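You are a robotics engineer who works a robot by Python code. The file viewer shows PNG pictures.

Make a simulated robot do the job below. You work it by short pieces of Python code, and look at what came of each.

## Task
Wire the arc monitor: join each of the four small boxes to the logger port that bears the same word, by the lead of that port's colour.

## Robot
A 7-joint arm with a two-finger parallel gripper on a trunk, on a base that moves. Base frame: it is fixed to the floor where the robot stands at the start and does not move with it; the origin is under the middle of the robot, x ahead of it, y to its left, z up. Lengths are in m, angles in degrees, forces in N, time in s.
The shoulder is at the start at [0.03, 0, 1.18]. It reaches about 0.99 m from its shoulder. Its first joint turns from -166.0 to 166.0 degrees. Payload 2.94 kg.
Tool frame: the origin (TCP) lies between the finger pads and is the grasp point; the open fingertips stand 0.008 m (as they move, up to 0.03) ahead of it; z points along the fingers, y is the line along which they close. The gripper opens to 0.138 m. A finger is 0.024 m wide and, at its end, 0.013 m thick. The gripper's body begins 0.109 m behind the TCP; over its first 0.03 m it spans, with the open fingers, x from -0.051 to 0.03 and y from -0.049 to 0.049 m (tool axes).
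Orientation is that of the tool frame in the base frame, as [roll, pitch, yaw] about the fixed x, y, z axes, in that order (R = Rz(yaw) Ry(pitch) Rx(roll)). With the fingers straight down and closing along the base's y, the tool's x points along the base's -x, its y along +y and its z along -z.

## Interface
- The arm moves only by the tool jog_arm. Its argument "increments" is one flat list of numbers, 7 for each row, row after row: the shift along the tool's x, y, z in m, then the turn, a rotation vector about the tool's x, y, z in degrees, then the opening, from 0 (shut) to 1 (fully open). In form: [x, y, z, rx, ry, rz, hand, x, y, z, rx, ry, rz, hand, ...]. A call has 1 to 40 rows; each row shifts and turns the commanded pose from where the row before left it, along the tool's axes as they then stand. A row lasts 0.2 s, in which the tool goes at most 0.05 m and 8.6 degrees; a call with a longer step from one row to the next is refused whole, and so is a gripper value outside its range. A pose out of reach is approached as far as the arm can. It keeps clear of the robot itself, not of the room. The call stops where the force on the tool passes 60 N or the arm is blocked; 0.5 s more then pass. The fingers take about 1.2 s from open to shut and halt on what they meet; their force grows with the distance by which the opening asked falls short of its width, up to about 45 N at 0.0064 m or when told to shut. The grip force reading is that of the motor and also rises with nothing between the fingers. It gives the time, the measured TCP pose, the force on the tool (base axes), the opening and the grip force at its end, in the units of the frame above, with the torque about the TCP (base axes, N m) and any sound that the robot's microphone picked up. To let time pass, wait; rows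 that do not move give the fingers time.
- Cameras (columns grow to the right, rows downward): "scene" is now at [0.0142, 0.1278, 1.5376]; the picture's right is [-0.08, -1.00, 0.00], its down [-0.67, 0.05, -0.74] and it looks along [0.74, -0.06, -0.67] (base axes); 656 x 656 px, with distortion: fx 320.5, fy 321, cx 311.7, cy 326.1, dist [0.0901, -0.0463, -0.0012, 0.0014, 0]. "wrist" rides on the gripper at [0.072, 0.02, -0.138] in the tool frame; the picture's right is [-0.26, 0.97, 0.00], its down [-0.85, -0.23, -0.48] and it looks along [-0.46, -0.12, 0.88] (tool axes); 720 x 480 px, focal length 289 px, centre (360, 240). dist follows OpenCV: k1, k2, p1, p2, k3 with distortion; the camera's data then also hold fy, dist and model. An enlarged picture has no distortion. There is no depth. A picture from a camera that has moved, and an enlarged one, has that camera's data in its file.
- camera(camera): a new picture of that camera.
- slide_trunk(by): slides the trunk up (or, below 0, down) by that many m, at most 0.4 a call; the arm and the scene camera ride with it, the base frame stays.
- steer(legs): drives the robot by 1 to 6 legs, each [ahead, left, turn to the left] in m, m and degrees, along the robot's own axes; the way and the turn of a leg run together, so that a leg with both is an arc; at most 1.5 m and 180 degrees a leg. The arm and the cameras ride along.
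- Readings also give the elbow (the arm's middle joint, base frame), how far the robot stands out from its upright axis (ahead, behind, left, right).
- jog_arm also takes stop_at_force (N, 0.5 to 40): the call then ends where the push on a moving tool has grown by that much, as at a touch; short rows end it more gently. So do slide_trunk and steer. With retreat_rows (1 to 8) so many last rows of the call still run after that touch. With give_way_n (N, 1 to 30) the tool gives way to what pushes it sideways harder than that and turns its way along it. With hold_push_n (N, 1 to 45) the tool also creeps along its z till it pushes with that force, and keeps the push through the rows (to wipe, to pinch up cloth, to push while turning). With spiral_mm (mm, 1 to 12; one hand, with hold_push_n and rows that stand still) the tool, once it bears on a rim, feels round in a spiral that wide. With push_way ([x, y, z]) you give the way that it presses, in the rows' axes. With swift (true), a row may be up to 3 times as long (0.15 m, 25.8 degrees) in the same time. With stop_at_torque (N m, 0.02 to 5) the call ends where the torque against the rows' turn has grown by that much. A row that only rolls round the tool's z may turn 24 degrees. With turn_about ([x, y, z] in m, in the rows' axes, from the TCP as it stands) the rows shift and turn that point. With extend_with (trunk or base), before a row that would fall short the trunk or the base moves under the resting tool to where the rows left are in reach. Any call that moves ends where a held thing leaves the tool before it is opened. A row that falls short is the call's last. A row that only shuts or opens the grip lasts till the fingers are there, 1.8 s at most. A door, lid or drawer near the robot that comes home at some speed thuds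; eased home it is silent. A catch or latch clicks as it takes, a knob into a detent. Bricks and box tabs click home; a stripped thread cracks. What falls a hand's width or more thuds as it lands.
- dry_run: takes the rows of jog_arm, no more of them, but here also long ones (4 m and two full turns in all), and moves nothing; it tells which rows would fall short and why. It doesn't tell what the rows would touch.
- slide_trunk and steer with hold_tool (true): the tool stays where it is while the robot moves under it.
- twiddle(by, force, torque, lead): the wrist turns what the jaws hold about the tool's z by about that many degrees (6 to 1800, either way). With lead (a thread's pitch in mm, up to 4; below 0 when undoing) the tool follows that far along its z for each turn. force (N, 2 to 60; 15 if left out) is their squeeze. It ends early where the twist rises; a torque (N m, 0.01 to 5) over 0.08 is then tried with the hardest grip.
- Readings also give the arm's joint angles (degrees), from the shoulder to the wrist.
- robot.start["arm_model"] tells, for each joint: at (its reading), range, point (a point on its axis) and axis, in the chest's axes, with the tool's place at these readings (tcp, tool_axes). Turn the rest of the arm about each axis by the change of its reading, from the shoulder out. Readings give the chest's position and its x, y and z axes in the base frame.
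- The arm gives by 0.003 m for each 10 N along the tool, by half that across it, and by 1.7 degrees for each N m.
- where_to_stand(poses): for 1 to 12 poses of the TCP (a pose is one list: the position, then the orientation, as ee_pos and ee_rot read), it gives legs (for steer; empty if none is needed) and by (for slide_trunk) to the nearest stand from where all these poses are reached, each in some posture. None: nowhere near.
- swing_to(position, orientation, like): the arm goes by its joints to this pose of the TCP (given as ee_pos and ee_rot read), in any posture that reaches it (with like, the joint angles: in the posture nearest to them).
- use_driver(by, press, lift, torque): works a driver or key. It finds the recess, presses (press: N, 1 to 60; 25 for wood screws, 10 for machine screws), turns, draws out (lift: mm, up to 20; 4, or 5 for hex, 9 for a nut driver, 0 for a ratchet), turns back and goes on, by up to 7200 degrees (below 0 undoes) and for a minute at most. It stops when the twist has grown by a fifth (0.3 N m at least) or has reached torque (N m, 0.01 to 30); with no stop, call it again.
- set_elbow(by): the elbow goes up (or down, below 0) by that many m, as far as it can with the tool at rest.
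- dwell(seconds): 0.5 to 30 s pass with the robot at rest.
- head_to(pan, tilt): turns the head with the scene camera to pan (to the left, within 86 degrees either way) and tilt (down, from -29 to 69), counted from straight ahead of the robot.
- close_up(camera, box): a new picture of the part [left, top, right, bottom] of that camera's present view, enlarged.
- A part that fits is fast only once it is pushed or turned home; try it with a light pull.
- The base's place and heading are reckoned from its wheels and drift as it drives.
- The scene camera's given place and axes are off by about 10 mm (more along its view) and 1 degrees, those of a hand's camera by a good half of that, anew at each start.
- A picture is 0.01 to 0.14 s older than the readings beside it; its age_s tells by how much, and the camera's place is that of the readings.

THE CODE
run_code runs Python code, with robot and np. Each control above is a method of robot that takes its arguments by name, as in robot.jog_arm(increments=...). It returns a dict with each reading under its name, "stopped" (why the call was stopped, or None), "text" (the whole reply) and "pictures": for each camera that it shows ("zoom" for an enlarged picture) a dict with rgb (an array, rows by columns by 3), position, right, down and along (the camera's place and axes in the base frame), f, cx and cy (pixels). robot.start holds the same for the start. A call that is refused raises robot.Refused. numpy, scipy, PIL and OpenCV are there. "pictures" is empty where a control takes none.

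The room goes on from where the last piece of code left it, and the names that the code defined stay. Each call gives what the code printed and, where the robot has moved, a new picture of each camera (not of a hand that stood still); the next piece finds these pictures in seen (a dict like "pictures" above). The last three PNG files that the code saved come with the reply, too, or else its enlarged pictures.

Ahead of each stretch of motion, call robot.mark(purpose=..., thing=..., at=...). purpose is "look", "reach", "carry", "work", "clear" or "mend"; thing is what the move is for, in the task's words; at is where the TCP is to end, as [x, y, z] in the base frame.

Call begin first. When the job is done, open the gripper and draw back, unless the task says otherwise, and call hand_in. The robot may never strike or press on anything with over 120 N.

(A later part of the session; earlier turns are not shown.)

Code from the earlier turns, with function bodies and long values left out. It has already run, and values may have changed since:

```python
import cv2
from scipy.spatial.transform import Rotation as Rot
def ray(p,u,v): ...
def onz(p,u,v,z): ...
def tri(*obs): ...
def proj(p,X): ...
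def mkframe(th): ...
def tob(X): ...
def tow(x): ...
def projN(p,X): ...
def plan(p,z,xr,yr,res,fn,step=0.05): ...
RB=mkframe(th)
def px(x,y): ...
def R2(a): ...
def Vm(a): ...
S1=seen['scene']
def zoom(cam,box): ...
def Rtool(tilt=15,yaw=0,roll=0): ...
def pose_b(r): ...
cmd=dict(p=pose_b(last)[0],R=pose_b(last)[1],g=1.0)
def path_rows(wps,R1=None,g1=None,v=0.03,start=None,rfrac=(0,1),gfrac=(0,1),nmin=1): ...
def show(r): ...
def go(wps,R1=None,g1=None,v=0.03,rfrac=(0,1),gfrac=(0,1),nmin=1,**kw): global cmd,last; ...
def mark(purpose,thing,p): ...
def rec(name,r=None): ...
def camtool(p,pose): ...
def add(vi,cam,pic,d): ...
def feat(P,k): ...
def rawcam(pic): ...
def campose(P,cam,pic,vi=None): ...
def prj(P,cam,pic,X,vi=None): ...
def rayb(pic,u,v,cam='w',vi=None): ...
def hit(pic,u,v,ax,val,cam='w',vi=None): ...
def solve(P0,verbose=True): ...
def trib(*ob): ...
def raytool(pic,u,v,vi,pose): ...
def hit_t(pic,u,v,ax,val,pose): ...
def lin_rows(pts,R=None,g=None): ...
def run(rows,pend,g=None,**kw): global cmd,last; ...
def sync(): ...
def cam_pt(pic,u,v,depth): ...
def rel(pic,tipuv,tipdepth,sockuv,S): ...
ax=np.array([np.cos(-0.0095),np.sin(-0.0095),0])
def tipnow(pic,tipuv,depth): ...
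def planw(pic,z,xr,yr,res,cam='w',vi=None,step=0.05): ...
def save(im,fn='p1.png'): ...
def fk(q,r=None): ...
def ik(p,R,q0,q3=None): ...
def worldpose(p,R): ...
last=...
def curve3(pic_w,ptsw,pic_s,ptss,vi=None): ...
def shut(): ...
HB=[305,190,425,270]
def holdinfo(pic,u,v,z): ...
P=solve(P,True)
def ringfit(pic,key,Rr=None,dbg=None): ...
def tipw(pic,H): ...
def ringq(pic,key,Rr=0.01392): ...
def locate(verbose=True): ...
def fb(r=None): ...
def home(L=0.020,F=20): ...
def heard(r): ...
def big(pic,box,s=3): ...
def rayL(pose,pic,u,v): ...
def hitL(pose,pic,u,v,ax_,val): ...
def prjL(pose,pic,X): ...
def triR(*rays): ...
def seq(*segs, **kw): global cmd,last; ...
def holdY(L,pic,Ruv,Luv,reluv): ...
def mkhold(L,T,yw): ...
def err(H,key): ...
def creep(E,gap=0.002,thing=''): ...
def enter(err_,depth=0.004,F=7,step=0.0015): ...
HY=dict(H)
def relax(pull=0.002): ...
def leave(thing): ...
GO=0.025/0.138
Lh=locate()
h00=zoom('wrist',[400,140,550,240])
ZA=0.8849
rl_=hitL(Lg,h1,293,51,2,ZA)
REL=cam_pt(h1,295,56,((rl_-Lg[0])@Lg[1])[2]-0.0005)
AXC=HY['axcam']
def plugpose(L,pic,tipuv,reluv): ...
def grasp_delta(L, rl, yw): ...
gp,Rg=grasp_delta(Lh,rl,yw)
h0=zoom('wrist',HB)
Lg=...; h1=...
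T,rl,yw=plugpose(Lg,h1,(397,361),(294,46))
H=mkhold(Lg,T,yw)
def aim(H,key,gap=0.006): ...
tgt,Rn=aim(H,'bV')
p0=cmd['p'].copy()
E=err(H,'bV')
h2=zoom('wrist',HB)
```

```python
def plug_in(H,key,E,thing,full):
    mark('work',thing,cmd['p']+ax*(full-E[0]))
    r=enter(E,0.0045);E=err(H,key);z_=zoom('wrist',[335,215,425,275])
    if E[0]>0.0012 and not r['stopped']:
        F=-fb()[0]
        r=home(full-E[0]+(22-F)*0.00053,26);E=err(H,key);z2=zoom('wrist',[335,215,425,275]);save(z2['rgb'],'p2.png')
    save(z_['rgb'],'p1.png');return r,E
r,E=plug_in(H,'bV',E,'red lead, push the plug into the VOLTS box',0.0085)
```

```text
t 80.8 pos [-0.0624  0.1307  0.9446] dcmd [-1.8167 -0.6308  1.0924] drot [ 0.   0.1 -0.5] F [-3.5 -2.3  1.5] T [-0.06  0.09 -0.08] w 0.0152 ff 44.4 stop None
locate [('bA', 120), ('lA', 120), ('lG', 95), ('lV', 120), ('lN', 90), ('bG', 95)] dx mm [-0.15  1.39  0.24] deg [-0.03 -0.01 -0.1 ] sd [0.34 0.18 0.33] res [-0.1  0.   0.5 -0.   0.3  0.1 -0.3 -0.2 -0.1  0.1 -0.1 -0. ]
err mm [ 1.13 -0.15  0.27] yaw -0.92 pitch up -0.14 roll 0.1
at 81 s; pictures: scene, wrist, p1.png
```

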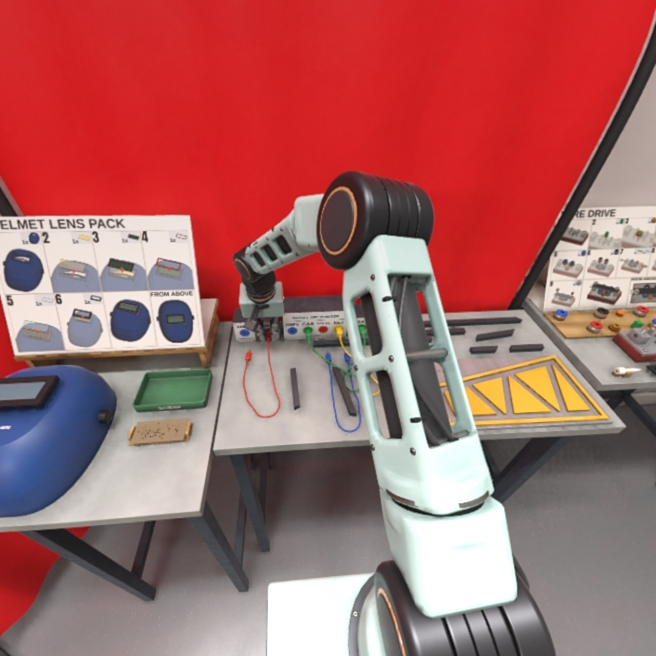

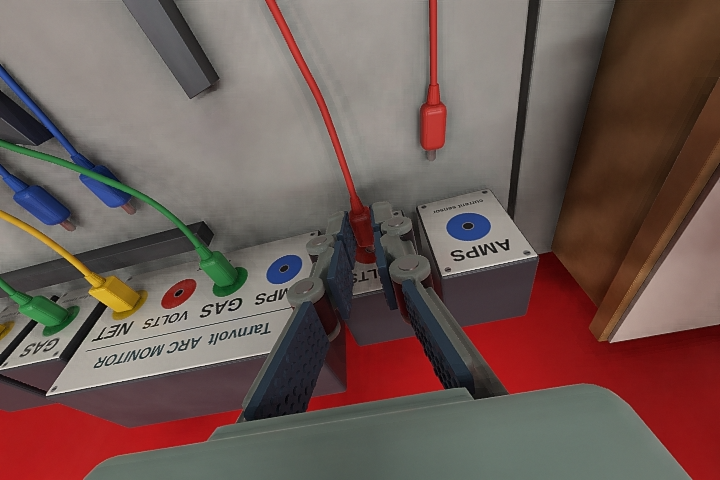

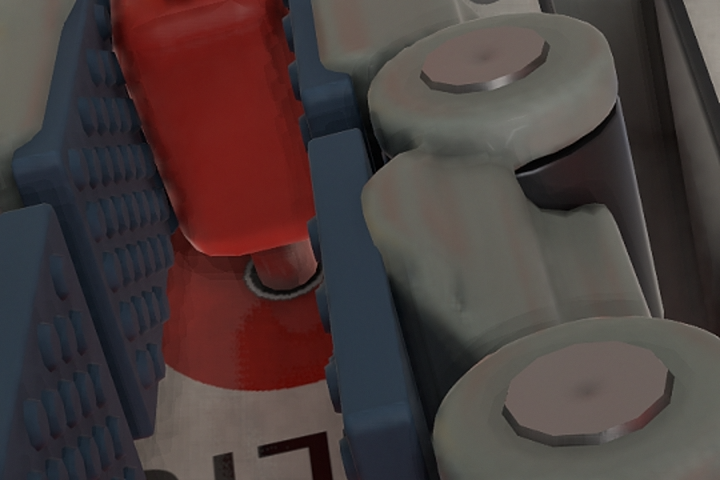

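```python
def home(L=0.020,F=26):
    p0=cmd['p'].copy();n=int(np.ceil(L/0.002));f0=fb();side=np.array([0,np.clip(f0[1]*0.0003,-0.001,0.001),0.001])
    rows,pe=lin_rows([p0+ax*L*i/n+side*min(1,i/4) for i in range(1,n+1)]);return run(rows,pe,stop_at_force=F)
r=home(0.017);E=err(H,'bV');z2=zoom('wrist',[335,215,425,275])
if heard(r):
    r=relax(0.0025);E=err(H,'bV')
save(z2['rgb'],'p1.png')
```

```text
t 82.9 pos [-0.0545  0.1323  0.9452] dcmd [-10.9185   1.8467   0.6924] drot [-0.29  1.5  -0.48] F [-23.4  -1.6   3.3] T [-0.06  0.37 -0.07] w 0.0152 ff 44.7 stop None
   > heard: snap
locate [('bA', 120), ('lA', 120), ('lG', 98), ('lV', 120), ('lN', 94), ('bG', 98)] dx mm [1.13 0.41 0.34] deg [-0.09 -0.12 -0.18] sd [0.39 0.17 0.35] res [-0.2  0.2  0.6 -0.1  0.2  0.2 -0.2 -0.2 -0.1  0.1 -0.1  0. ]
err mm [ 8.05 -0.25  0.23] yaw -0.89 pitch up -1.27 roll -0.01
t 84.0 pos [-0.0547  0.131   0.9449] dcmd [3.7862 0.3762 1.3924] drot [ 0.1  -0.2  -0.18] F [ 3.3  0.  -0.9] T [ 0.01 -0.09 -0.01] w 0.0152 ff 45.3 stop None
locate [('bA', 120), ('lA', 120), ('lG', 96), ('lV', 120), ('lN', 92), ('bG', 96)] dx mm [ 0.31 -0.1   0.67] deg [-0.01 -0.08 -0.04] sd [0.35 0.16 0.34] res [-0.   0.1  0.3  0.1 -0.   0.1 -0.3 -0.2 -0.1 -0.   0.2  0.1]
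err mm [ 8.11 -0.25  0.28] yaw -0.85 pitch up 0.28 roll 0.24
at 84 s; pictures: scene, wrist, p1.png
```

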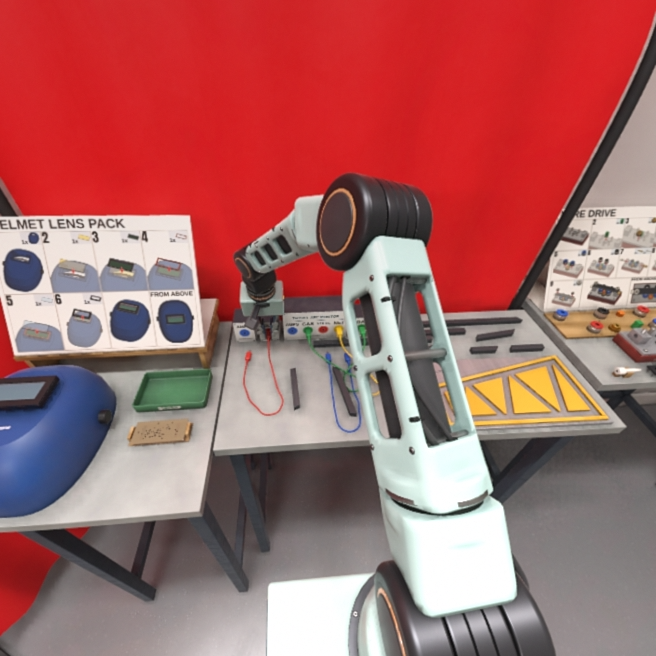

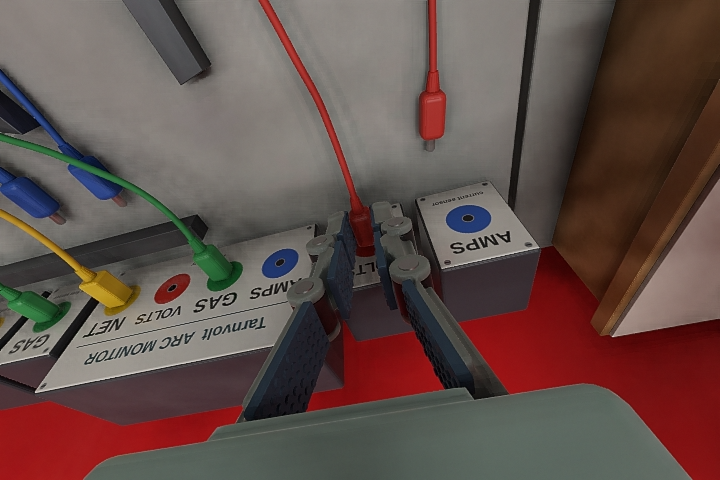

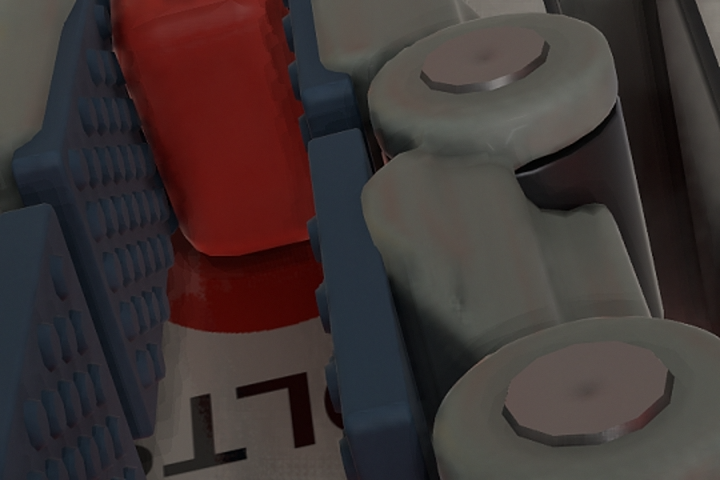

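```python
Lh=locate(False);z_=zoom('wrist',[360,60,510,160]);save(z_['rgb'],'p1.png')
Wn=robot.camera(camera='wrist')['pictures']['wrist']
T,rl,yw=plugpose(Lh,Wn,(430,147),(433.5,71))
r=leave('red lead, plug in the VOLTS box')
u_=np.array([np.cos(np.radians(yw)),np.sin(np.radians(yw)),0]);gp=rl+0.010*u_;gp[2]=0.913
mark('reach','red lead, plug for the VOLTS port',gp)
r=go([gp+[0.005,-0.015,0.065],gp+[-0.002,0,0.03]],Rtool(15,yw),v=0.025)
Lh=locate();h0=zoom('wrist',[300,160,450,260]);save(h0['rgb'],'p2.png')
```

```text
tip [-0.0676  0.1851  0.8849] rel [-0.1113  0.1915  0.8849] len 0.0442 yaw -8.28
t 85.5 pos [-0.0748  0.1322  0.982 ] dcmd [-4.1501 -1.8073 -0.9   ] drot [0.19 0.1  0.05] F [ 0.4 -0.3 -0.2] T [-0.01  0.02 -0.03] w 0.0248 ff 0.0 stop None
t 87.0 pos [-0.11    0.1905  0.9426] dcmd [-6.5932  0.4041 -0.4   ] drot [-0.18  0.13 -0.07] F [-0.1 -0.8  0.8] T [ 0.01 -0.04  0.01] w 0.0248 ff 0.1 stop None
locate [('bV', 45), ('lA', 93), ('lG', 96), ('lV', 120), ('lN', 92), ('bG', 81), ('bN', 87)] dx mm [ 0.07  1.32 -0.33] deg [ 0.1   0.03 -0.05] sd [0.55 0.21 0.54] res [-0.1  0.2  0.2 -0.1  0.4  0.1 -0.2 -0.1  0.   0.   0.1  0.2 -0.3 -0.2]
at 87 s; pictures: scene, wrist, p1.png, p2.png
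```

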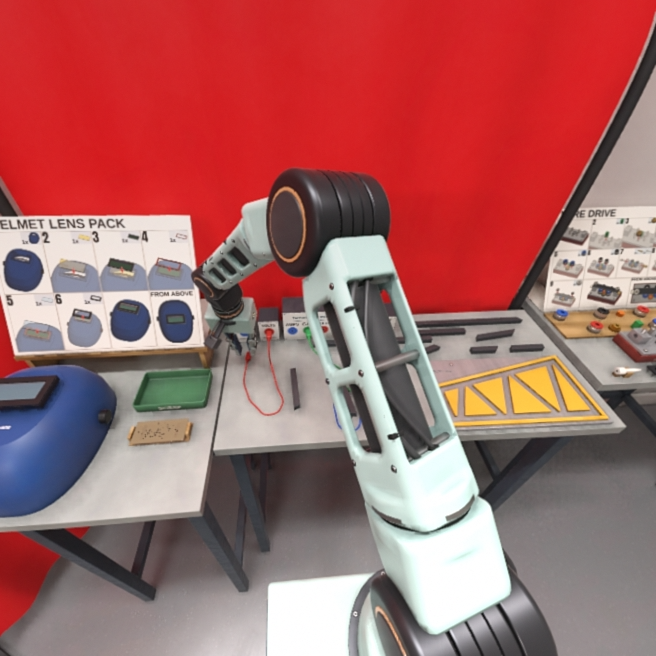

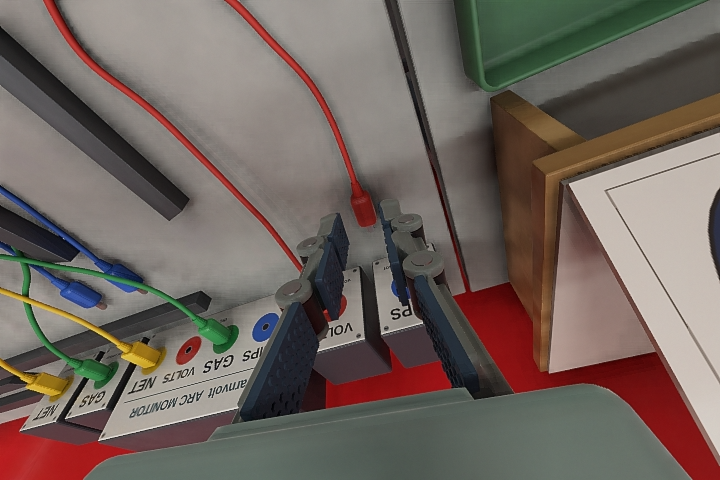

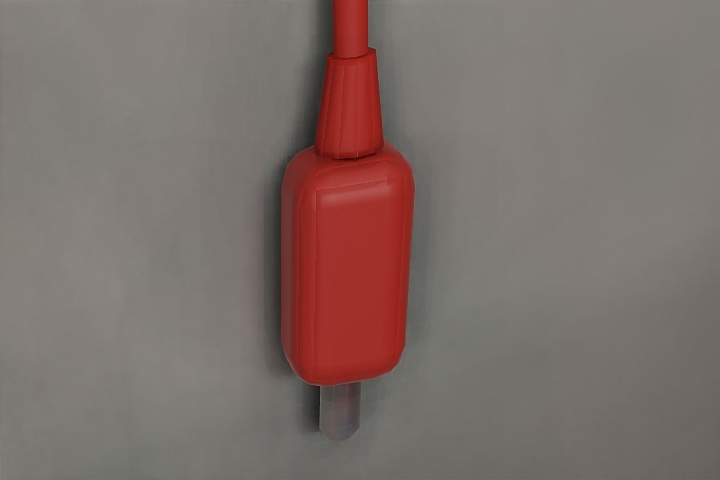

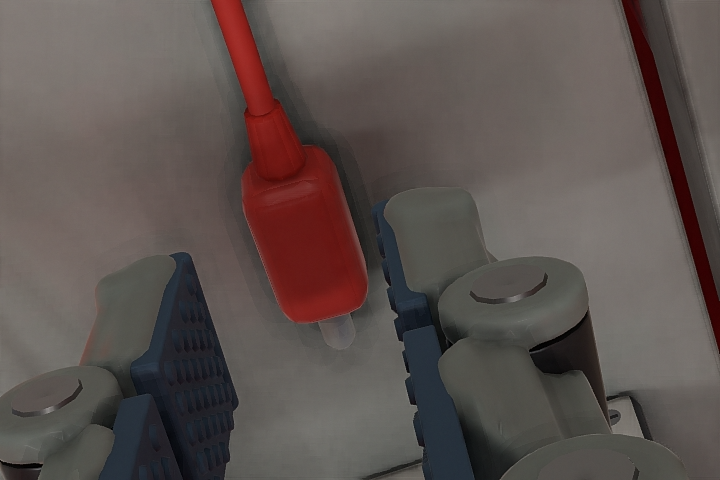

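```python
Wn=seen['wrist'];sync()
Zb=zoom('scene',[130,200,290,360])
T,rl,yw=plugpose(Lh,h0,(339,338),(262,108))
gp,Rg=grasp_delta(Lh,rl,yw)
Lboard=(Lh,Wn)
r=go([gp+[0,0,0.015],gp+[0,0,0.0003]],Rg,v=0.009,rfrac=(0,0.5))
h0=zoom('wrist',HB)
if abs(fb()[2])<3:
    r=shut();h1=zoom('wrist',HB);Lg=locate();save(h1['rgb'],'p2.png')
save(cv2.resize(S1['rgb'][200:380,120:300],None,fx=4,fy=4,interpolation=cv2.INTER_CUBIC),'p1.png')
```

```text
tip [-0.0661  0.1853  0.8849] rel [-0.1116  0.1916  0.8849] len 0.046 yaw -7.89
dyaw 0.55 delta [ 0.0062 -0.001  -0.0292]
t 88.2 pos [-0.1021  0.1889  0.9132] dcmd [ 1.7413 -0.5702 -0.4788] drot [-0.29  0.04 -0.15] F [ 0.1  0.7 -0.1] T [-0.01  0.01  0.01] w 0.0248 ff 0.1 stop None
t 89.0 pos [-0.1021  0.1902  0.9135] dcmd [ 1.7287  0.6504 -0.1788] drot [-0.29  0.04 -0.15] F [-0.4  0.1 -0.6] T [-0.03  0.02 -0.02] w 0.0156 ff 44.5 stop None
locate [('bV', 51), ('lA', 120), ('lG', 97), ('lV', 107), ('lN', 97)] dx mm [ 0.8   0.46 -0.25] deg [ 0.04 -0.02  0.04] sd [0.63 0.27 0.53] res [-1.2  0.4  0.5 -0.1  0.5  0.   0.  -0.4 -0.5  0.2]
at 89 s; pictures: scene, wrist, p2.png, p1.png
```

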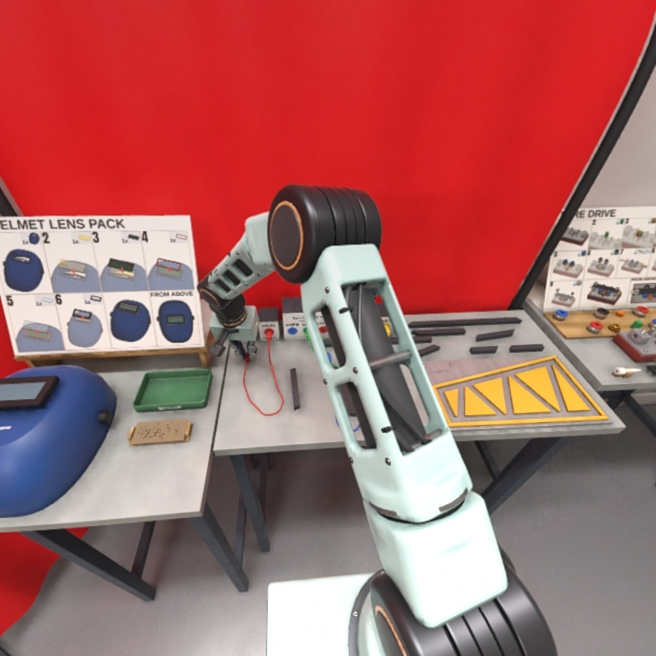

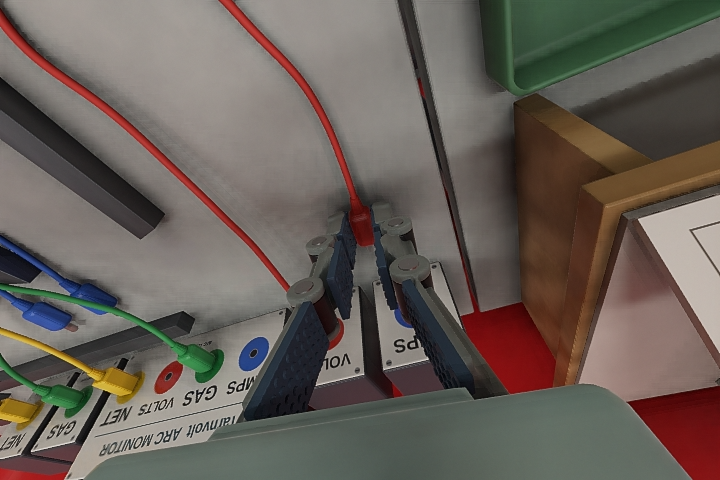

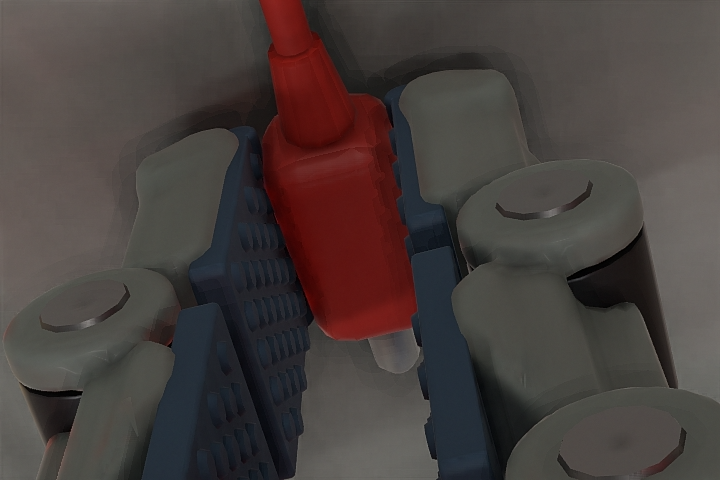

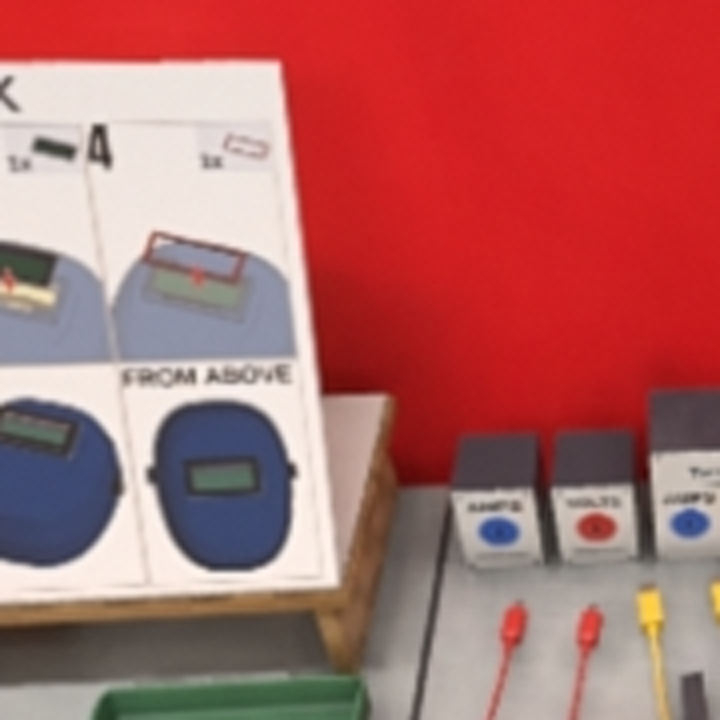

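```python
Wg=seen['wrist'];Lb,Wb=Lboard
def rays_s(pic,u,v):
    o,d_=ray(pic,u,v);o0,R0=rawcam(pic);dc=(RB.T@d_)@R0;o1,R1=campose(P,'s',pic);return o1,R1@dc
cB=triR(rayL(Lb,Wb,569,183),rayL(Lg,Wg,637,219),rays_s(S1,204.4,346.2));print('board corner',cB)
print('shelf corner',triR(rayL(Lb,Wb,533,163),rayL(Lg,Wg,581,187),rays_s(S1,205.5,350)))
print('shelf rear',triR(rayL(Lb,Wb,541,372),rays_s(S1,218.5,299)))
o,d_=rays_s(S1,190,215);top=o+d_*(cB[0][1]-o[1])/d_[1];print('top corner',top)
for s in (0.1,0.2,0.3): 
    q=cB[0]+(top-cB[0])*s;print(q,prjL(Lb,Wb,q),prjL(Lg,Wg,q))
p,R=pose_b(last)
print('body corners',[ (p+R@np.array([x,0.049,z])).round(3) for x in(-0.051,0.03) for z in(-0.109,-0.139)])
print('camera',Lg[0])
```

```text
board corner (array([-0.1275,  0.2805,  0.9725]), [0.4, 0.4, 0.6])
shelf corner (array([-0.1188,  0.2828,  0.9461]), [2.8, 1.2, 3.9])
shelf rear (array([0.0663, 0.2732, 0.9678]), [0.2, 0.2])
top corner [0.0317 0.2805 1.2298]
[-0.1116  0.2805  0.9982] [612.7206 261.9039] [700.1684 329.4797]
[-0.0957  0.2805  1.024 ] [663.8837 356.0457] [781.7927 468.6496]
[-0.0798  0.2805  1.0497] [726.492  471.2473] [889.453  652.2109]
body corners [array([-0.074,  0.236,  1.032]), array([-0.082,  0.238,  1.061]), array([-0.152,  0.247,  1.011]), array([-0.16 ,  0.248,  1.04 ])]
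camera [-0.2056  0.2251  1.0312]
at 89 s; pictures: none, as the robot has not moved
```

```python
T,rl,yw=plugpose(Lg,h1,(397,360),(294,45));H=mkhold(Lg,T,yw)
tgt,Rn=aim(H,'lV');print(tgt)
mark('carry','red lead, plug to the VOLTS port',tgt+[0.014,0,0])
sync();p0=cmd['p'].copy()
r=go([p0+[-0.006,-0.004,0.035],[-0.132,0.15,1.015],[-0.138,0.07,1.035],[-0.115,-0.01,1.0],tgt+[-0.016,0,0.008],tgt],Rn,v=0.028,rfrac=(0.05,0.6))
E=err(H,'lV');h2=zoom('wrist',HB);Zs=zoom('scene',[222,270,422,470]);save(h2['rgb'],'p1.png');save(planw(Zs,0.886,(-0.37,0.0),(-0.3,0.26),0.0006,'s'),'p2.png')
```

```text
tip [-0.0659  0.185   0.8849] rel [-0.1121  0.1917  0.8849] len 0.0467 yaw -8.23
[-0.071  -0.0228  0.9443]
t 93.0 pos [-0.0703 -0.0234  0.9423] dcmd [ 0.7402 -0.5496 -1.9593] drot [ 0.1  -0.1  -0.13] F [-0.2  0.5 -0.2] T [ 0.   -0.01 -0.03] w 0.0156 ff 45.0 stop None
locate [('bV', 96), ('lA', 120), ('lG', 80), ('lV', 42), ('bG', 94), ('bN', 89)] dx mm [-0.05  0.19  0.01] deg [ 0.   0.  -0.1] sd [0.32 0.25 0.33] res [-0.4  0.4  0.7 -0.4 -0.3  0.   0.  -0.2 -0.4  0.4  0.2 -0.2]
err mm [-5.3  -0.29 -1.24] yaw -0.81 pitch up -0.04 roll 0.14
at 93 s; pictures: scene, wrist, p1.png, p2.png
```

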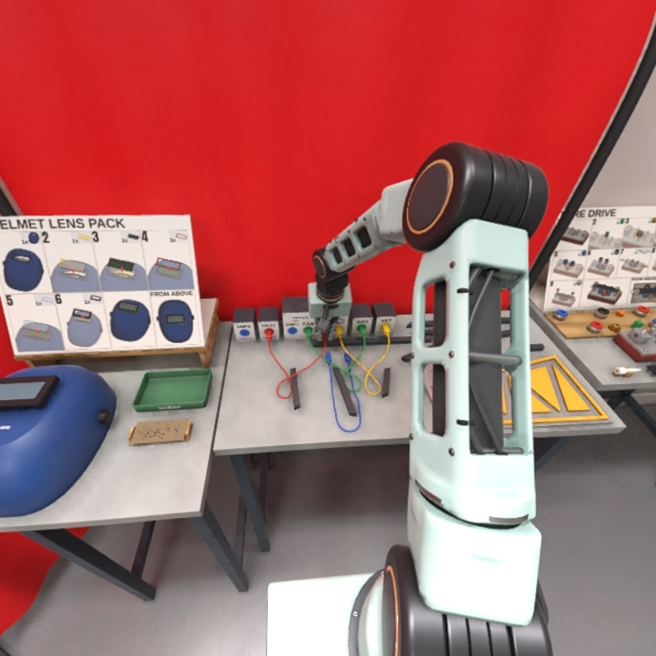

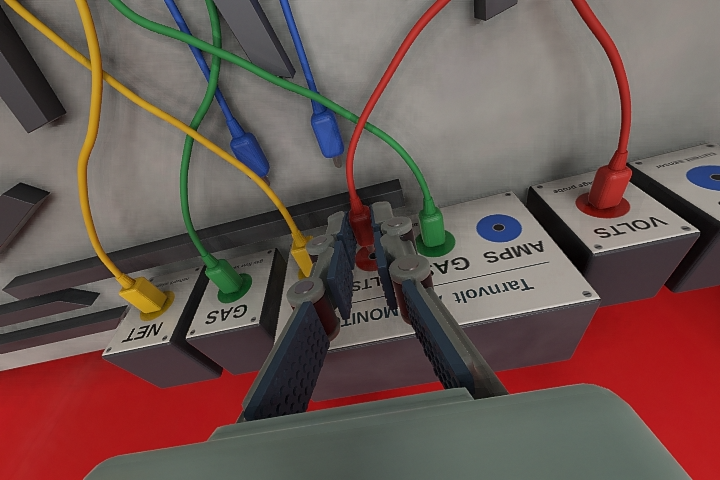

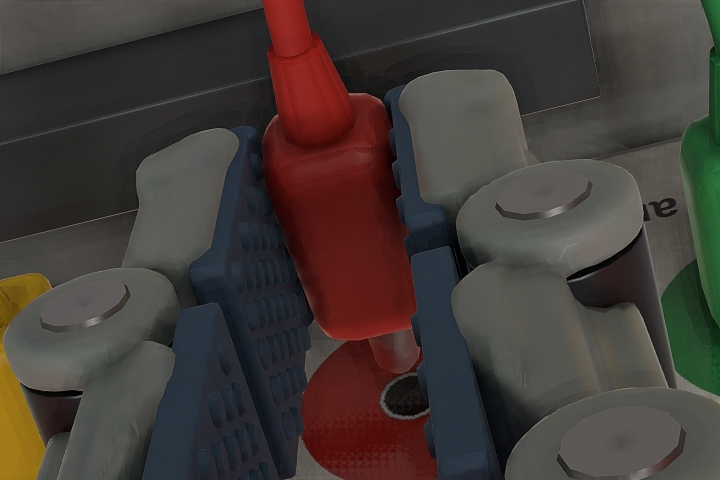

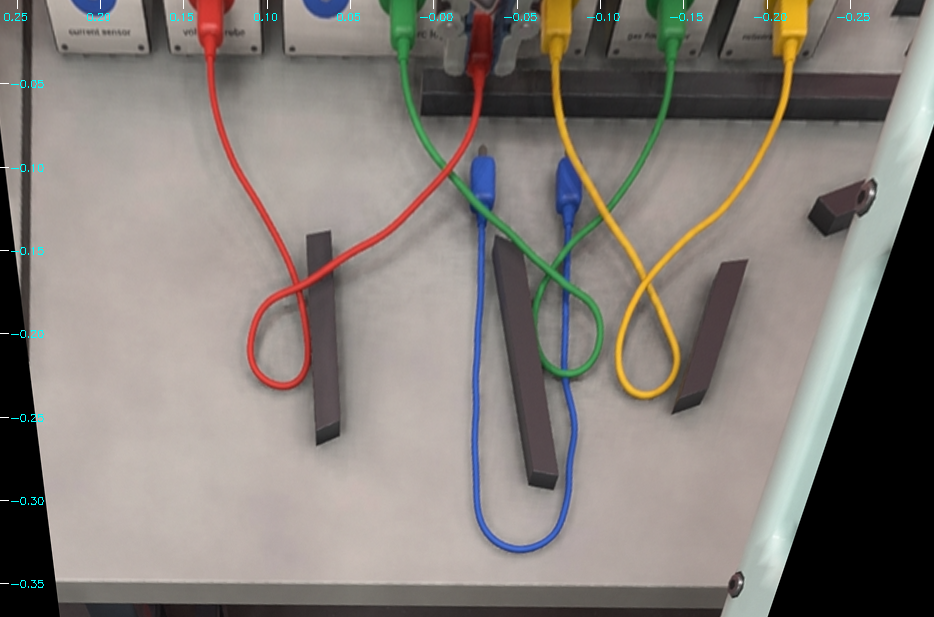

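```python
def plug_in(H,key,E,thing,full):
    mark('work',thing,cmd['p']+ax*(full-E[0]))
    r=enter(E,0.005);E=err(H,key);z_=zoom('wrist',[335,215,425,275]);z2=None
    if E[0]>0.0008 and np.abs(E[1:]).max()<0.0009 and not r['stopped']:
        F=-fb()[0]
        r=home(full-E[0]+(22-F)*0.00053,26);E=err(H,key);z2=zoom('wrist',[335,215,425,275])
        if heard(r): r=relax(0.0025);E=err(H,key)
    save(z_['rgb'],'p1.png')
    if z2: save(z2['rgb'],'p2.png')
    return r,E
r,E=plug_in(H,'lV',E,'red lead, push the plug into the VOLTS port',0.0082)
```

```text
t 94.7 pos [-0.0642 -0.0224  0.9451] dcmd [-3.4214  0.2597 -0.403 ] drot [ 0.1   0.2  -0.03] F [-6.  -0.1  0.7] T [-0.01  0.15 -0.01] w 0.0156 ff 44.6 stop None
locate [('bV', 100), ('lA', 118), ('lG', 85), ('lN', 41), ('bG', 97), ('bN', 94)] dx mm [ 0.51 -0.29  1.19] deg [-0.01 -0.14 -0.02] sd [0.38 0.24 0.37] res [-0.3  0.4  0.7 -0.5 -0.1 -0.1 -1.3  0.8 -0.2  0.5  0.3 -0.3]
err mm [ 2.04 -0.3  -0.18] yaw -0.7 pitch up -0.17 roll 0.12
t 96.5 pos [-0.0561 -0.0229  0.9441] dcmd [-9.9557 -0.1373 -2.403 ] drot [ 0.    1.3  -0.26] F [-20.7   0.1  -0.5] T [ 0.01  0.43 -0.06] w 0.0148 ff 44.9 stop None
   > heard: snap
locate [('bV', 100), ('lA', 119), ('lG', 83), ('lN', 46), ('bG', 97), ('bN', 91)] dx mm [ 0.38 -0.49  1.22] deg [-0.06 -0.12 -0.14] sd [0.38 0.22 0.34] res [-0.2  0.5  0.4 -0.4 -0.3 -0.   0.3 -0.4 -0.5  0.5  0.2 -0.1]
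err mm [ 8.71 -0.33 -0.29] yaw -0.86 pitch up -1.3 roll 0.06
t 97.5 pos [-0.056  -0.0231  0.9443] dcmd [ 3.6036 -0.4605 -1.203 ] drot [ 0.19 -0.2   0.1 ] F [ 4.   3.4 -3.7] T [ 0.08 -0.02 -0.04] w 0.0148 ff 45.1 stop None
locate [('bV', 95), ('lA', 120), ('lG', 79), ('bG', 91), ('bN', 85)] dx mm [-0.11  0.17 -0.87] deg [ 0.08  0.07 -0.16] sd [0.35 0.24 0.32] res [-0.3  0.6  0.5 -0.6 -0.2  0.  -0.3  0.3  0.2 -0.3]
err mm [ 8.73 -0.34 -0.15] yaw -0.66 pitch up 0.12 roll 0.22
at 98 s; pictures: scene, wrist, p1.png, p2.png
```

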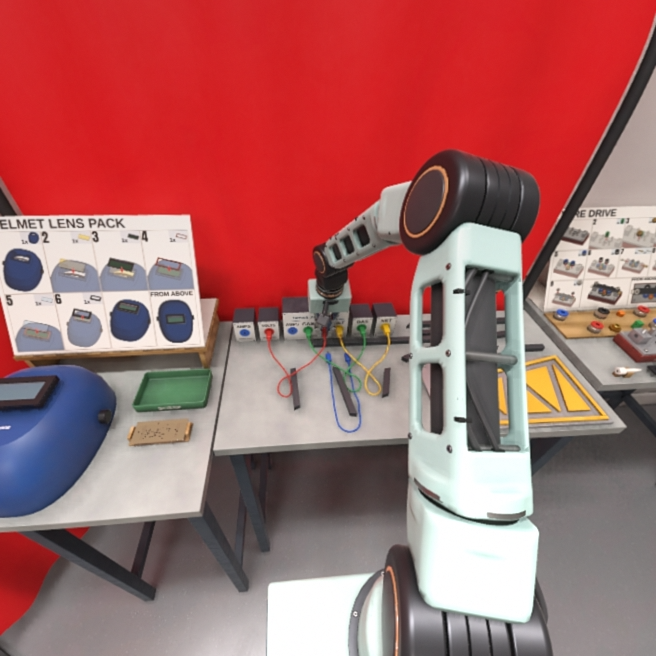

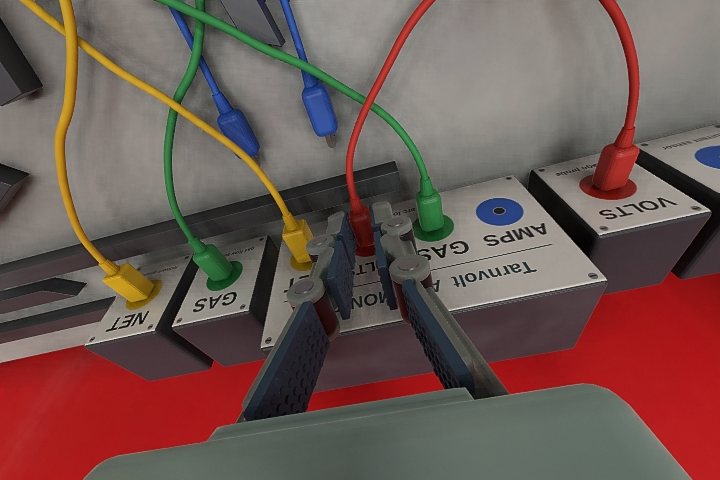

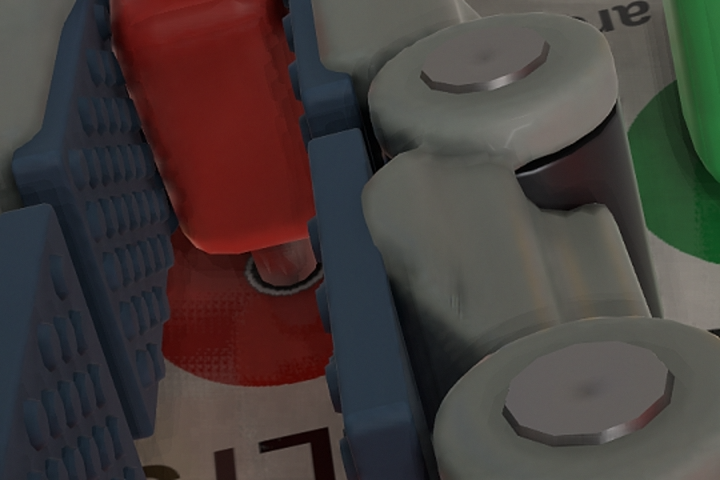

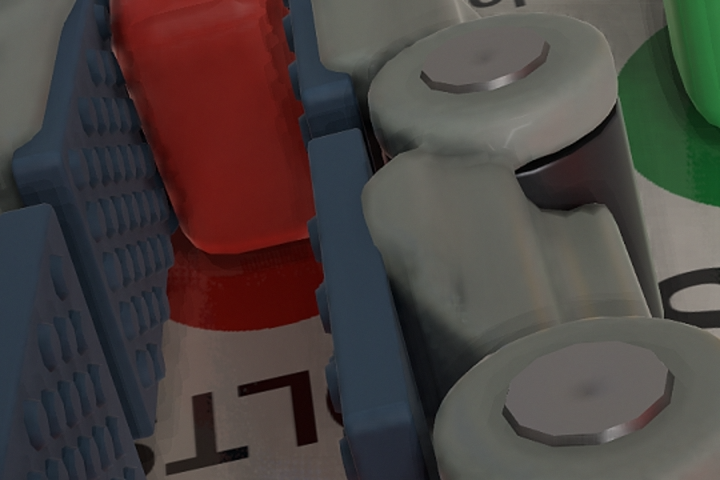

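```python
Lh=locate(False);Zg=zoom('scene',[295,320,405,430]);zw=zoom('wrist',[130,0,460,220])
save(Zg['rgb'],'p1.png');save(zw['rgb'],'p2.png')
def colmask(im,c):
    f=im.astype(np.float32)+1;s=f.sum(-1);R_,G_,B_=f[...,0]/s,f[...,1]/s,f[...,2]/s
    return dict(red=(R_>0.52)&(G_<0.27),green=(G_>0.45),yellow=(R_>0.44)&(G_>0.32)&(B_<0.2),blue=(B_>0.48))[c]
from scipy.ndimage import distance_transform_edt as edt
def trace(L,pw,ps,c,rows,ur,zr=(0.879,0.935)):
    mw=colmask(pw['rgb'],c);ms=colmask(ps['rgb'],c);D=edt(ms)-edt(~ms);out=[]
    for v in rows:
        xs=np.where(mw[v,ur[0]:ur[1]])[0]+ur[0]
        if len(xs)==0: continue
        for grp in np.split(xs,np.where(np.diff(xs)>2)[0]+1):
            if len(grp)<5: continue
            u=grp.mean();o,d_=rayL(L,pw,u,v);zs=np.arange(*zr,0.0003);X=o+d_*((zs-o[2])/d_[2])[:,None]
            uv=prj(P,'s',ps,X);ok=(uv>0).all(1)&(uv<655).all(1)
            if not ok.any(): continue
            sc_=np.where(ok,D[np.clip(uv[:,1].round().astype(int),0,655),np.clip(uv[:,0].round().astype(int),0,655)],-99)
            best=np.where(sc_>=sc_.max()-0.8)[0];i=int(np.median(best));out.append(X[i]);print(c,int(u),v,X[i],round(sc_.max(),1),'zspan',round(np.ptp(zs[best])*1000,1))
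    return np.array(out)
cr=trace(Lh,zw,Zg,'red',range(400,0,-50),(400,720))
cg=trace(Lh,zw,Zg,'green',range(380,0,-45),(0,720))
cy=trace(Lh,zw,Zg,'yellow',range(450,100,-45),(0,400))
```

```text
red 481 400 [-0.0773 -0.022   0.9168] 5.1 zspan 21.3
red 478 350 [-0.089  -0.0191  0.9123] 5.4 zspan 6.6
red 489 300 [-0.1    -0.0129  0.9105] 4.1 zspan 3.3
red 508 250 [-0.1091 -0.0054  0.9072] 4.1 zspan 3.0
red 532 200 [-0.1178  0.0027  0.906 ] 4.2 zspan 3.6
red 558 150 [-0.1255  0.0106  0.9036] 4.2 zspan 3.3
red 583 100 [-0.1331  0.0178  0.903 ] 4.2 zspan 3.9
red 613 50 [-0.1397  0.0256  0.9012] 4.1 zspan 3.0
green 83 380 [-0.1083 -0.122   0.9066] 3.6 zspan 1.5
green 641 380 [-0.0686  0.0204  0.9138] 4.0 zspan 2.1
green 82 335 [-0.1181 -0.1161  0.9033] 4.1 zspan 0.6
green 623 335 [-0.0818  0.0177  0.9117] 4.1 zspan 2.4
green 86 290 [-0.1269 -0.1091  0.9003] 3.6 zspan 1.8
green 593 290 [-0.094   0.0125  0.9081] 3.6 zspan 5.7
green 94 245 [-0.1352 -0.1017  0.8979] 2.2 zspan 0.9
green 547 245 [-0.1064  0.0039  0.9039] 4.1 zspan 2.1
green 111 200 [-0.1422 -0.0931  0.8946] 4.2 zspan 0.9
green 476 200 [-0.1202 -0.0098  0.9015] 3.6 zspan 3.6
green 133 155 [-0.1486 -0.0837  0.8916] 4.2 zspan 1.2
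green 401 155 [-0.1332 -0.0236  0.8991] 3.6 zspan 3.0
green 145 110 [-0.1554 -0.0766  0.8895] 4.2 zspan 1.2
green 303 110 [-0.1467 -0.0411  0.897 ] 3.6 zspan 2.7
green 151 65 [-0.1622 -0.0714  0.8865] 5.0 zspan 5.4
green 218 65 [-0.1586 -0.0548  0.8952] 4.1 zspan 1.2
green 132 20 [-0.1697 -0.0675  0.8943] 5.4 zspan 3.0
yellow 332 450 [-0.0726 -0.067   0.9141] 5.8 zspan 3.3
yellow 304 405 [-0.0862 -0.0692  0.9102] 5.8 zspan 6.0
yellow 269 360 [-0.0957 -0.0773  0.8976] 4.5 zspan 32.4
yellow 218 315 [-0.1173 -0.074   0.9168] 5.0 zspan 11.4
yellow 154 270 [-0.1286 -0.0857  0.909 ] 4.5 zspan 18.6
yellow 91 225 [-0.1412 -0.0915  0.9111] 5.0 zspan 17.4
yellow 17 180 [-0.1521 -0.1066  0.9006] 4.5 zspan 7.5
at 98 s; pictures: p1.png, p2.png
```

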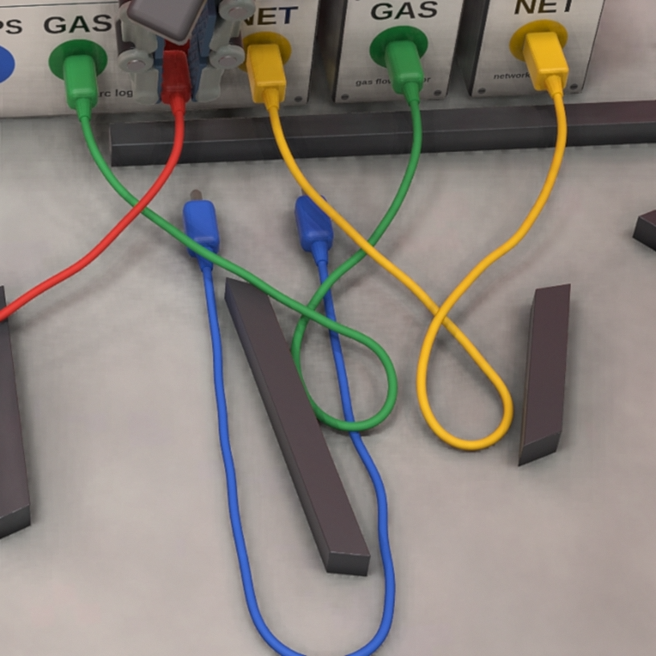

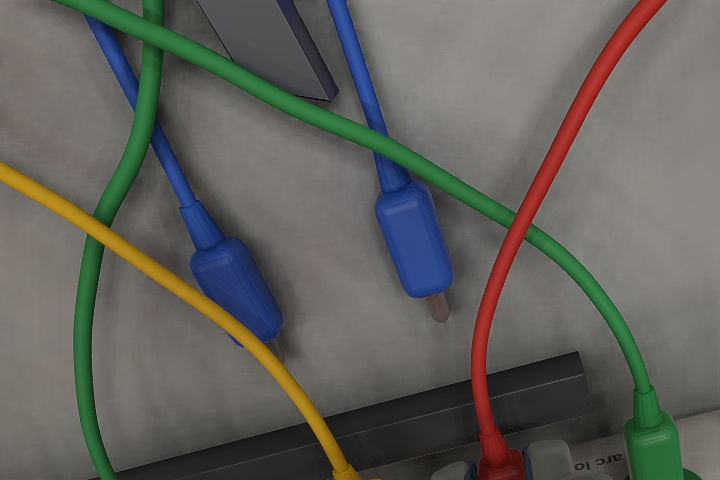

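```python
def leave(thing,back=0.016):
    # open, draw up; cmd keeps its own bookkeeping, re-synced once free
    p0=cmd['p'].copy();mark('clear',thing,pose_b(last)[0]+[-back,0,0.038])
    r=seq(dict(grip=GO),dict(wps=[p0+[-0.004,0,0.02],p0+[-back,0,0.040]],v=0.025));sync();return r
Zs=zoom('scene',[305,370,385,450])
mb=colmask(Zs['rgb'],'blue');vs,us=np.where(mb);pts=np.array([hit(Zs,u,v,2,0.880,'s') for u,v in zip(us[::7],vs[::7])])
for x in (-0.26,-0.27,-0.28,-0.29,-0.30,-0.31):
    q=pts[np.abs(pts[:,0]-x)<0.002];print(x,q[q[:,1]>-0.05][:,1].mean().round(4),q[q[:,1]<-0.05][:,1].mean().round(4))
GO=0.023/0.138
st=dict(cmd);allrows=[]
for w,Rr in [([-0.07,-0.023,0.985],Rtool(15)),([-0.285,-0.027,0.91],Rtool(0)),([-0.265,0.02,0.97],Rtool(0,-15)),([-0.12,-0.04,0.97],Rtool(15))]:
    rows,st=path_rows([w],Rr,v=0.06,start=st);allrows+=rows
print(robot.dry_run(increments=allrows)['text'])
r=leave('red lead, plug in the VOLTS port')
mark('reach','blue lead, its loop round the bar',[-0.284,-0.027,0.91])
r=go([[-0.16,-0.025,0.995],[-0.265,-0.027,0.975],[-0.284,-0.027,0.94]],Rtool(0),0.020/0.138,v=0.035)
print(last['joint angles'])
h0=zoom('wrist',[270,140,450,260]);save(h0['rgb'],'p1.png')
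```

```text
-0.26 -0.0256 -0.0853
-0.27 -0.0259 -0.0837
-0.28 -0.0264 -0.0826
-0.29 -0.0265 -0.0823
-0.3 -0.0271 -0.0806
-0.31 -0.0295 -0.0774
every row is in reach
t 99.8 pos [-0.0751 -0.0238  0.9861] dcmd [ 0.4562 -1.1664  0.597 ] drot [ 0.1  -0.2  -0.03] F [0.1 0.1 0.2] T [0.01 0.02 0.01] w 0.0227 ff 0.1 stop None
t 102.1 pos [-0.2854 -0.0278  0.9398] dcmd [-1.4269 -0.8062 -0.2   ] drot [ 0.1 -0.  -0.2] F [-0.4  0.9 -0.1] T [-0.   -0.02 -0.02] w 0.0208 ff 0.0 stop None
[20.0, 26.9, 27.3, 124.4, -22.0, 33.2, 23.6]
at 102 s; pictures: scene, wrist, p1.png
```

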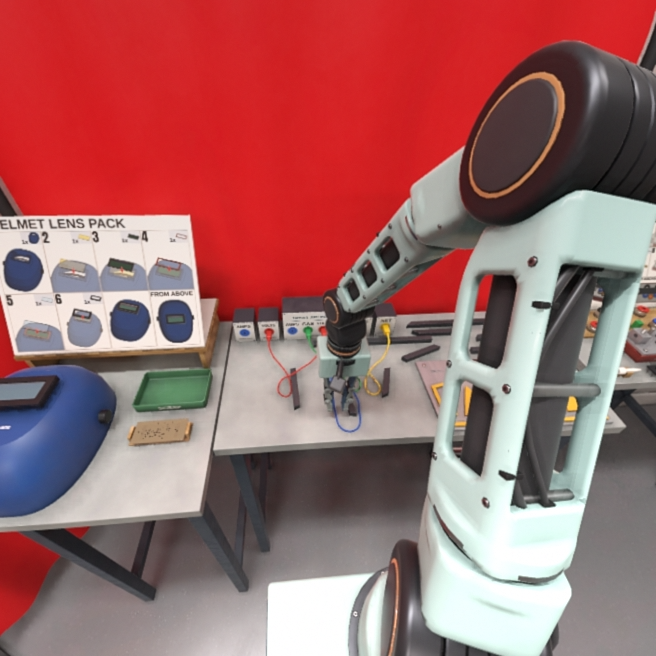

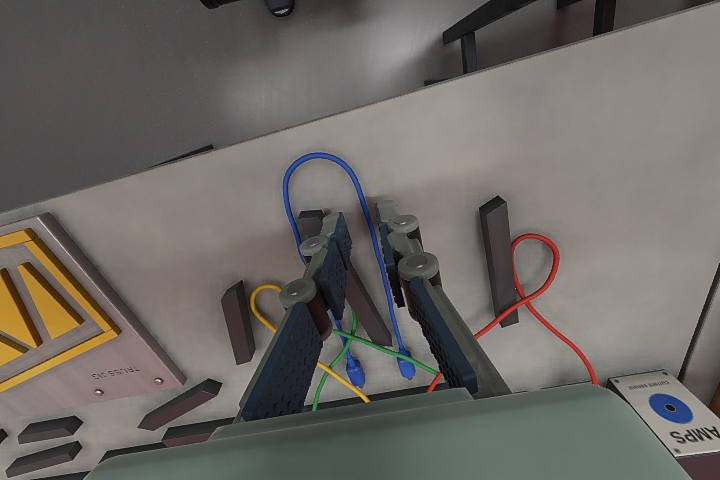

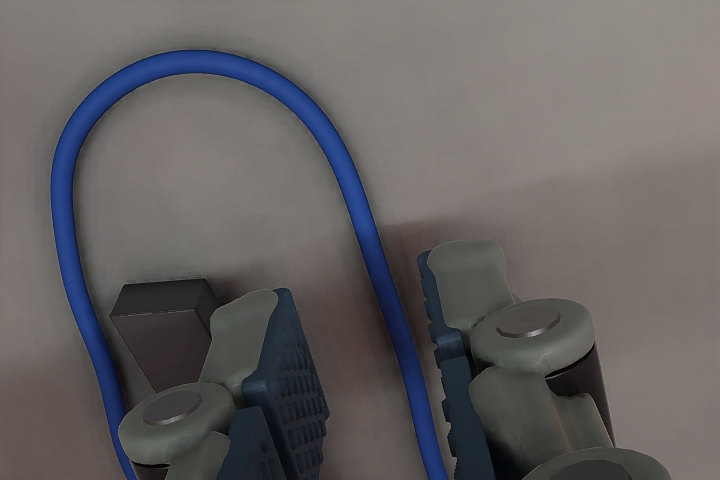

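```python
cab=[hit(h0,u,v,2,0.880) for u,v in [(357,202),(375,260),(400,333)]];print(cab)
bar=[hit(h0,u,v,2,z) for u,v,z in [(204,279,0.878),(125,284,0.878),(111,316,0.893)]];print(bar)
sync();p0=cmd['p'].copy()
gp=np.array([-0.2855,cab[1][1]+0.0008,0.913]);print(gp)
assert gp[1]-0.0104-0.013>bar[0][1]+0.002
pts=[p0+(gp-p0)*s for s in np.linspace(0,1,7)[1:]]+[gp-[0,0,0.001*i] for i in range(1,6)]
rows,pe=lin_rows(pts);r=run(rows,pe,stop_at_force=2.5);sync()
r=run([0,0,0,0,0,0,0.001/0.138],cmd['p'])
h1=zoom('wrist',HB);save(h1['rgb'],'p1.png')
if 0.0015<r['gripper_width']<0.006 and r['finger_force']>3:
    p0=cmd['p'].copy();end=p0+[0.012,0.052,0.004]
    mark('work','blue lead, lift its loop off the bar',end)
    r=go([p0+[0.008,0.002,0.03],p0+[0.016,0.022,0.052],p0+[0.018,0.048,0.04]],Rtool(0,-14),v=0.015,rfrac=(0.3,1))
    Zg=zoom('scene',[275,325,395,445]);save(Zg['rgb'],'p2.png')
```

```text
[array([-0.2956, -0.0272,  0.88  ]), array([-0.2841, -0.0269,  0.88  ]), array([-0.2686, -0.0262,  0.88  ])]
[array([-0.2881, -0.0589,  0.878 ]), array([-0.291 , -0.0735,  0.878 ]), array([-0.291 , -0.0732,  0.893 ])]
[-0.2855 -0.0261  0.913 ]
t 104.9 pos [-0.2849 -0.0239  0.91  ] dcmd [0.5653 2.2455 2.    ] drot [ 0.1 -0.1 -0.2] F [ 0.2 -0.4  0. ] T [-0.01  0.02  0.  ] w 0.0208 ff 0.0 stop stopped in row 11: the force on the tool changed by as much as was asked; the commanded pose now lies on the row's line, as far along as the tool got
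t 105.7 pos [-0.2845 -0.0245  0.9092] dcmd [ 0.4646 -0.5605 -0.8   ] drot [ 0.1 -0.1 -0.2] F [ 0.3 -0.7  3.1] T [0.04 0.01 0.01] w 0.0 ff 35.2 stop None
at 106 s; pictures: scene, wrist, p1.png
```

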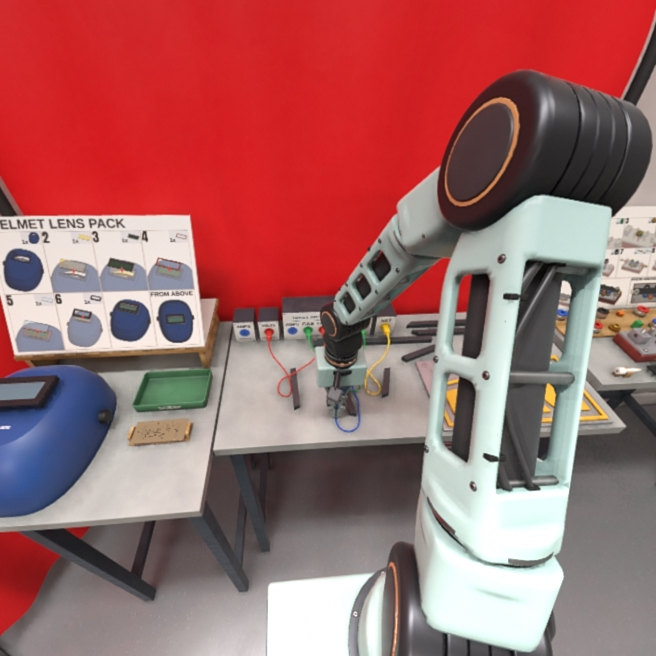

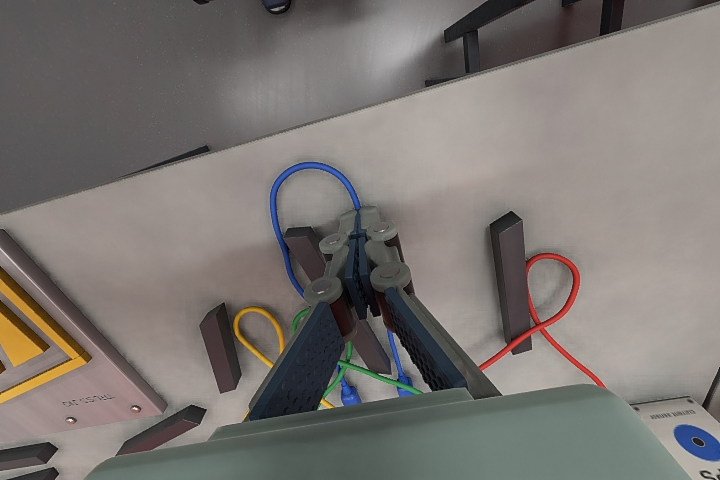

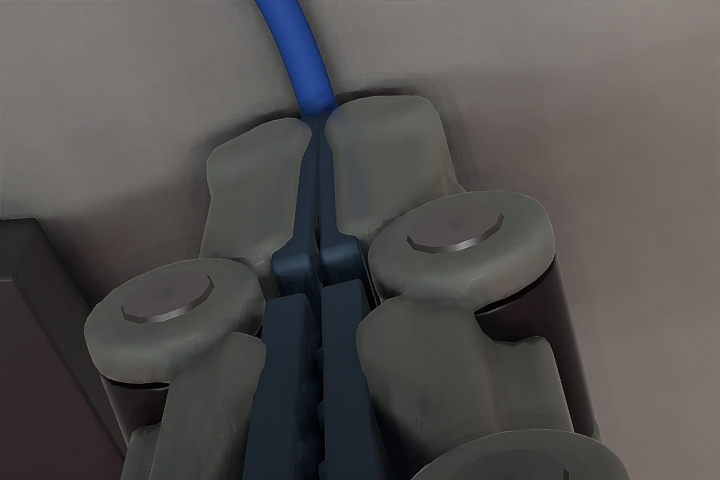

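```python
p0=cmd['p'].copy();pc=p0.copy();end=p0+[0.012,0.052,0.004]
mark('work','blue lead, lift its loop off the bar',end)
r=go([p0+[0.008,0.002,0.03],p0+[0.014,0.010,0.047]],v=0.015)
Zg=zoom('scene',[275,325,395,445]);save(Zg['rgb'],'p2.png');h1=zoom('wrist',[250,130,430,250]);save(h1['rgb'],'p1.png')
```

```text
t 106.6 pos [-0.2829 -0.0236  0.9173] dcmd [-11.9714  -9.6923 -39.7   ] drot [ 0.1 -0.1 -0.2] F [ 0.3 -0.1 -0.7] T [-0.02 -0.01  0.01] w 0.0 ff 35.7 stop stopped in row 3: the held thing left the tool; the commanded pose is now the measured one
at 107 s; pictures: scene, wrist, p2.png, p1.png
```

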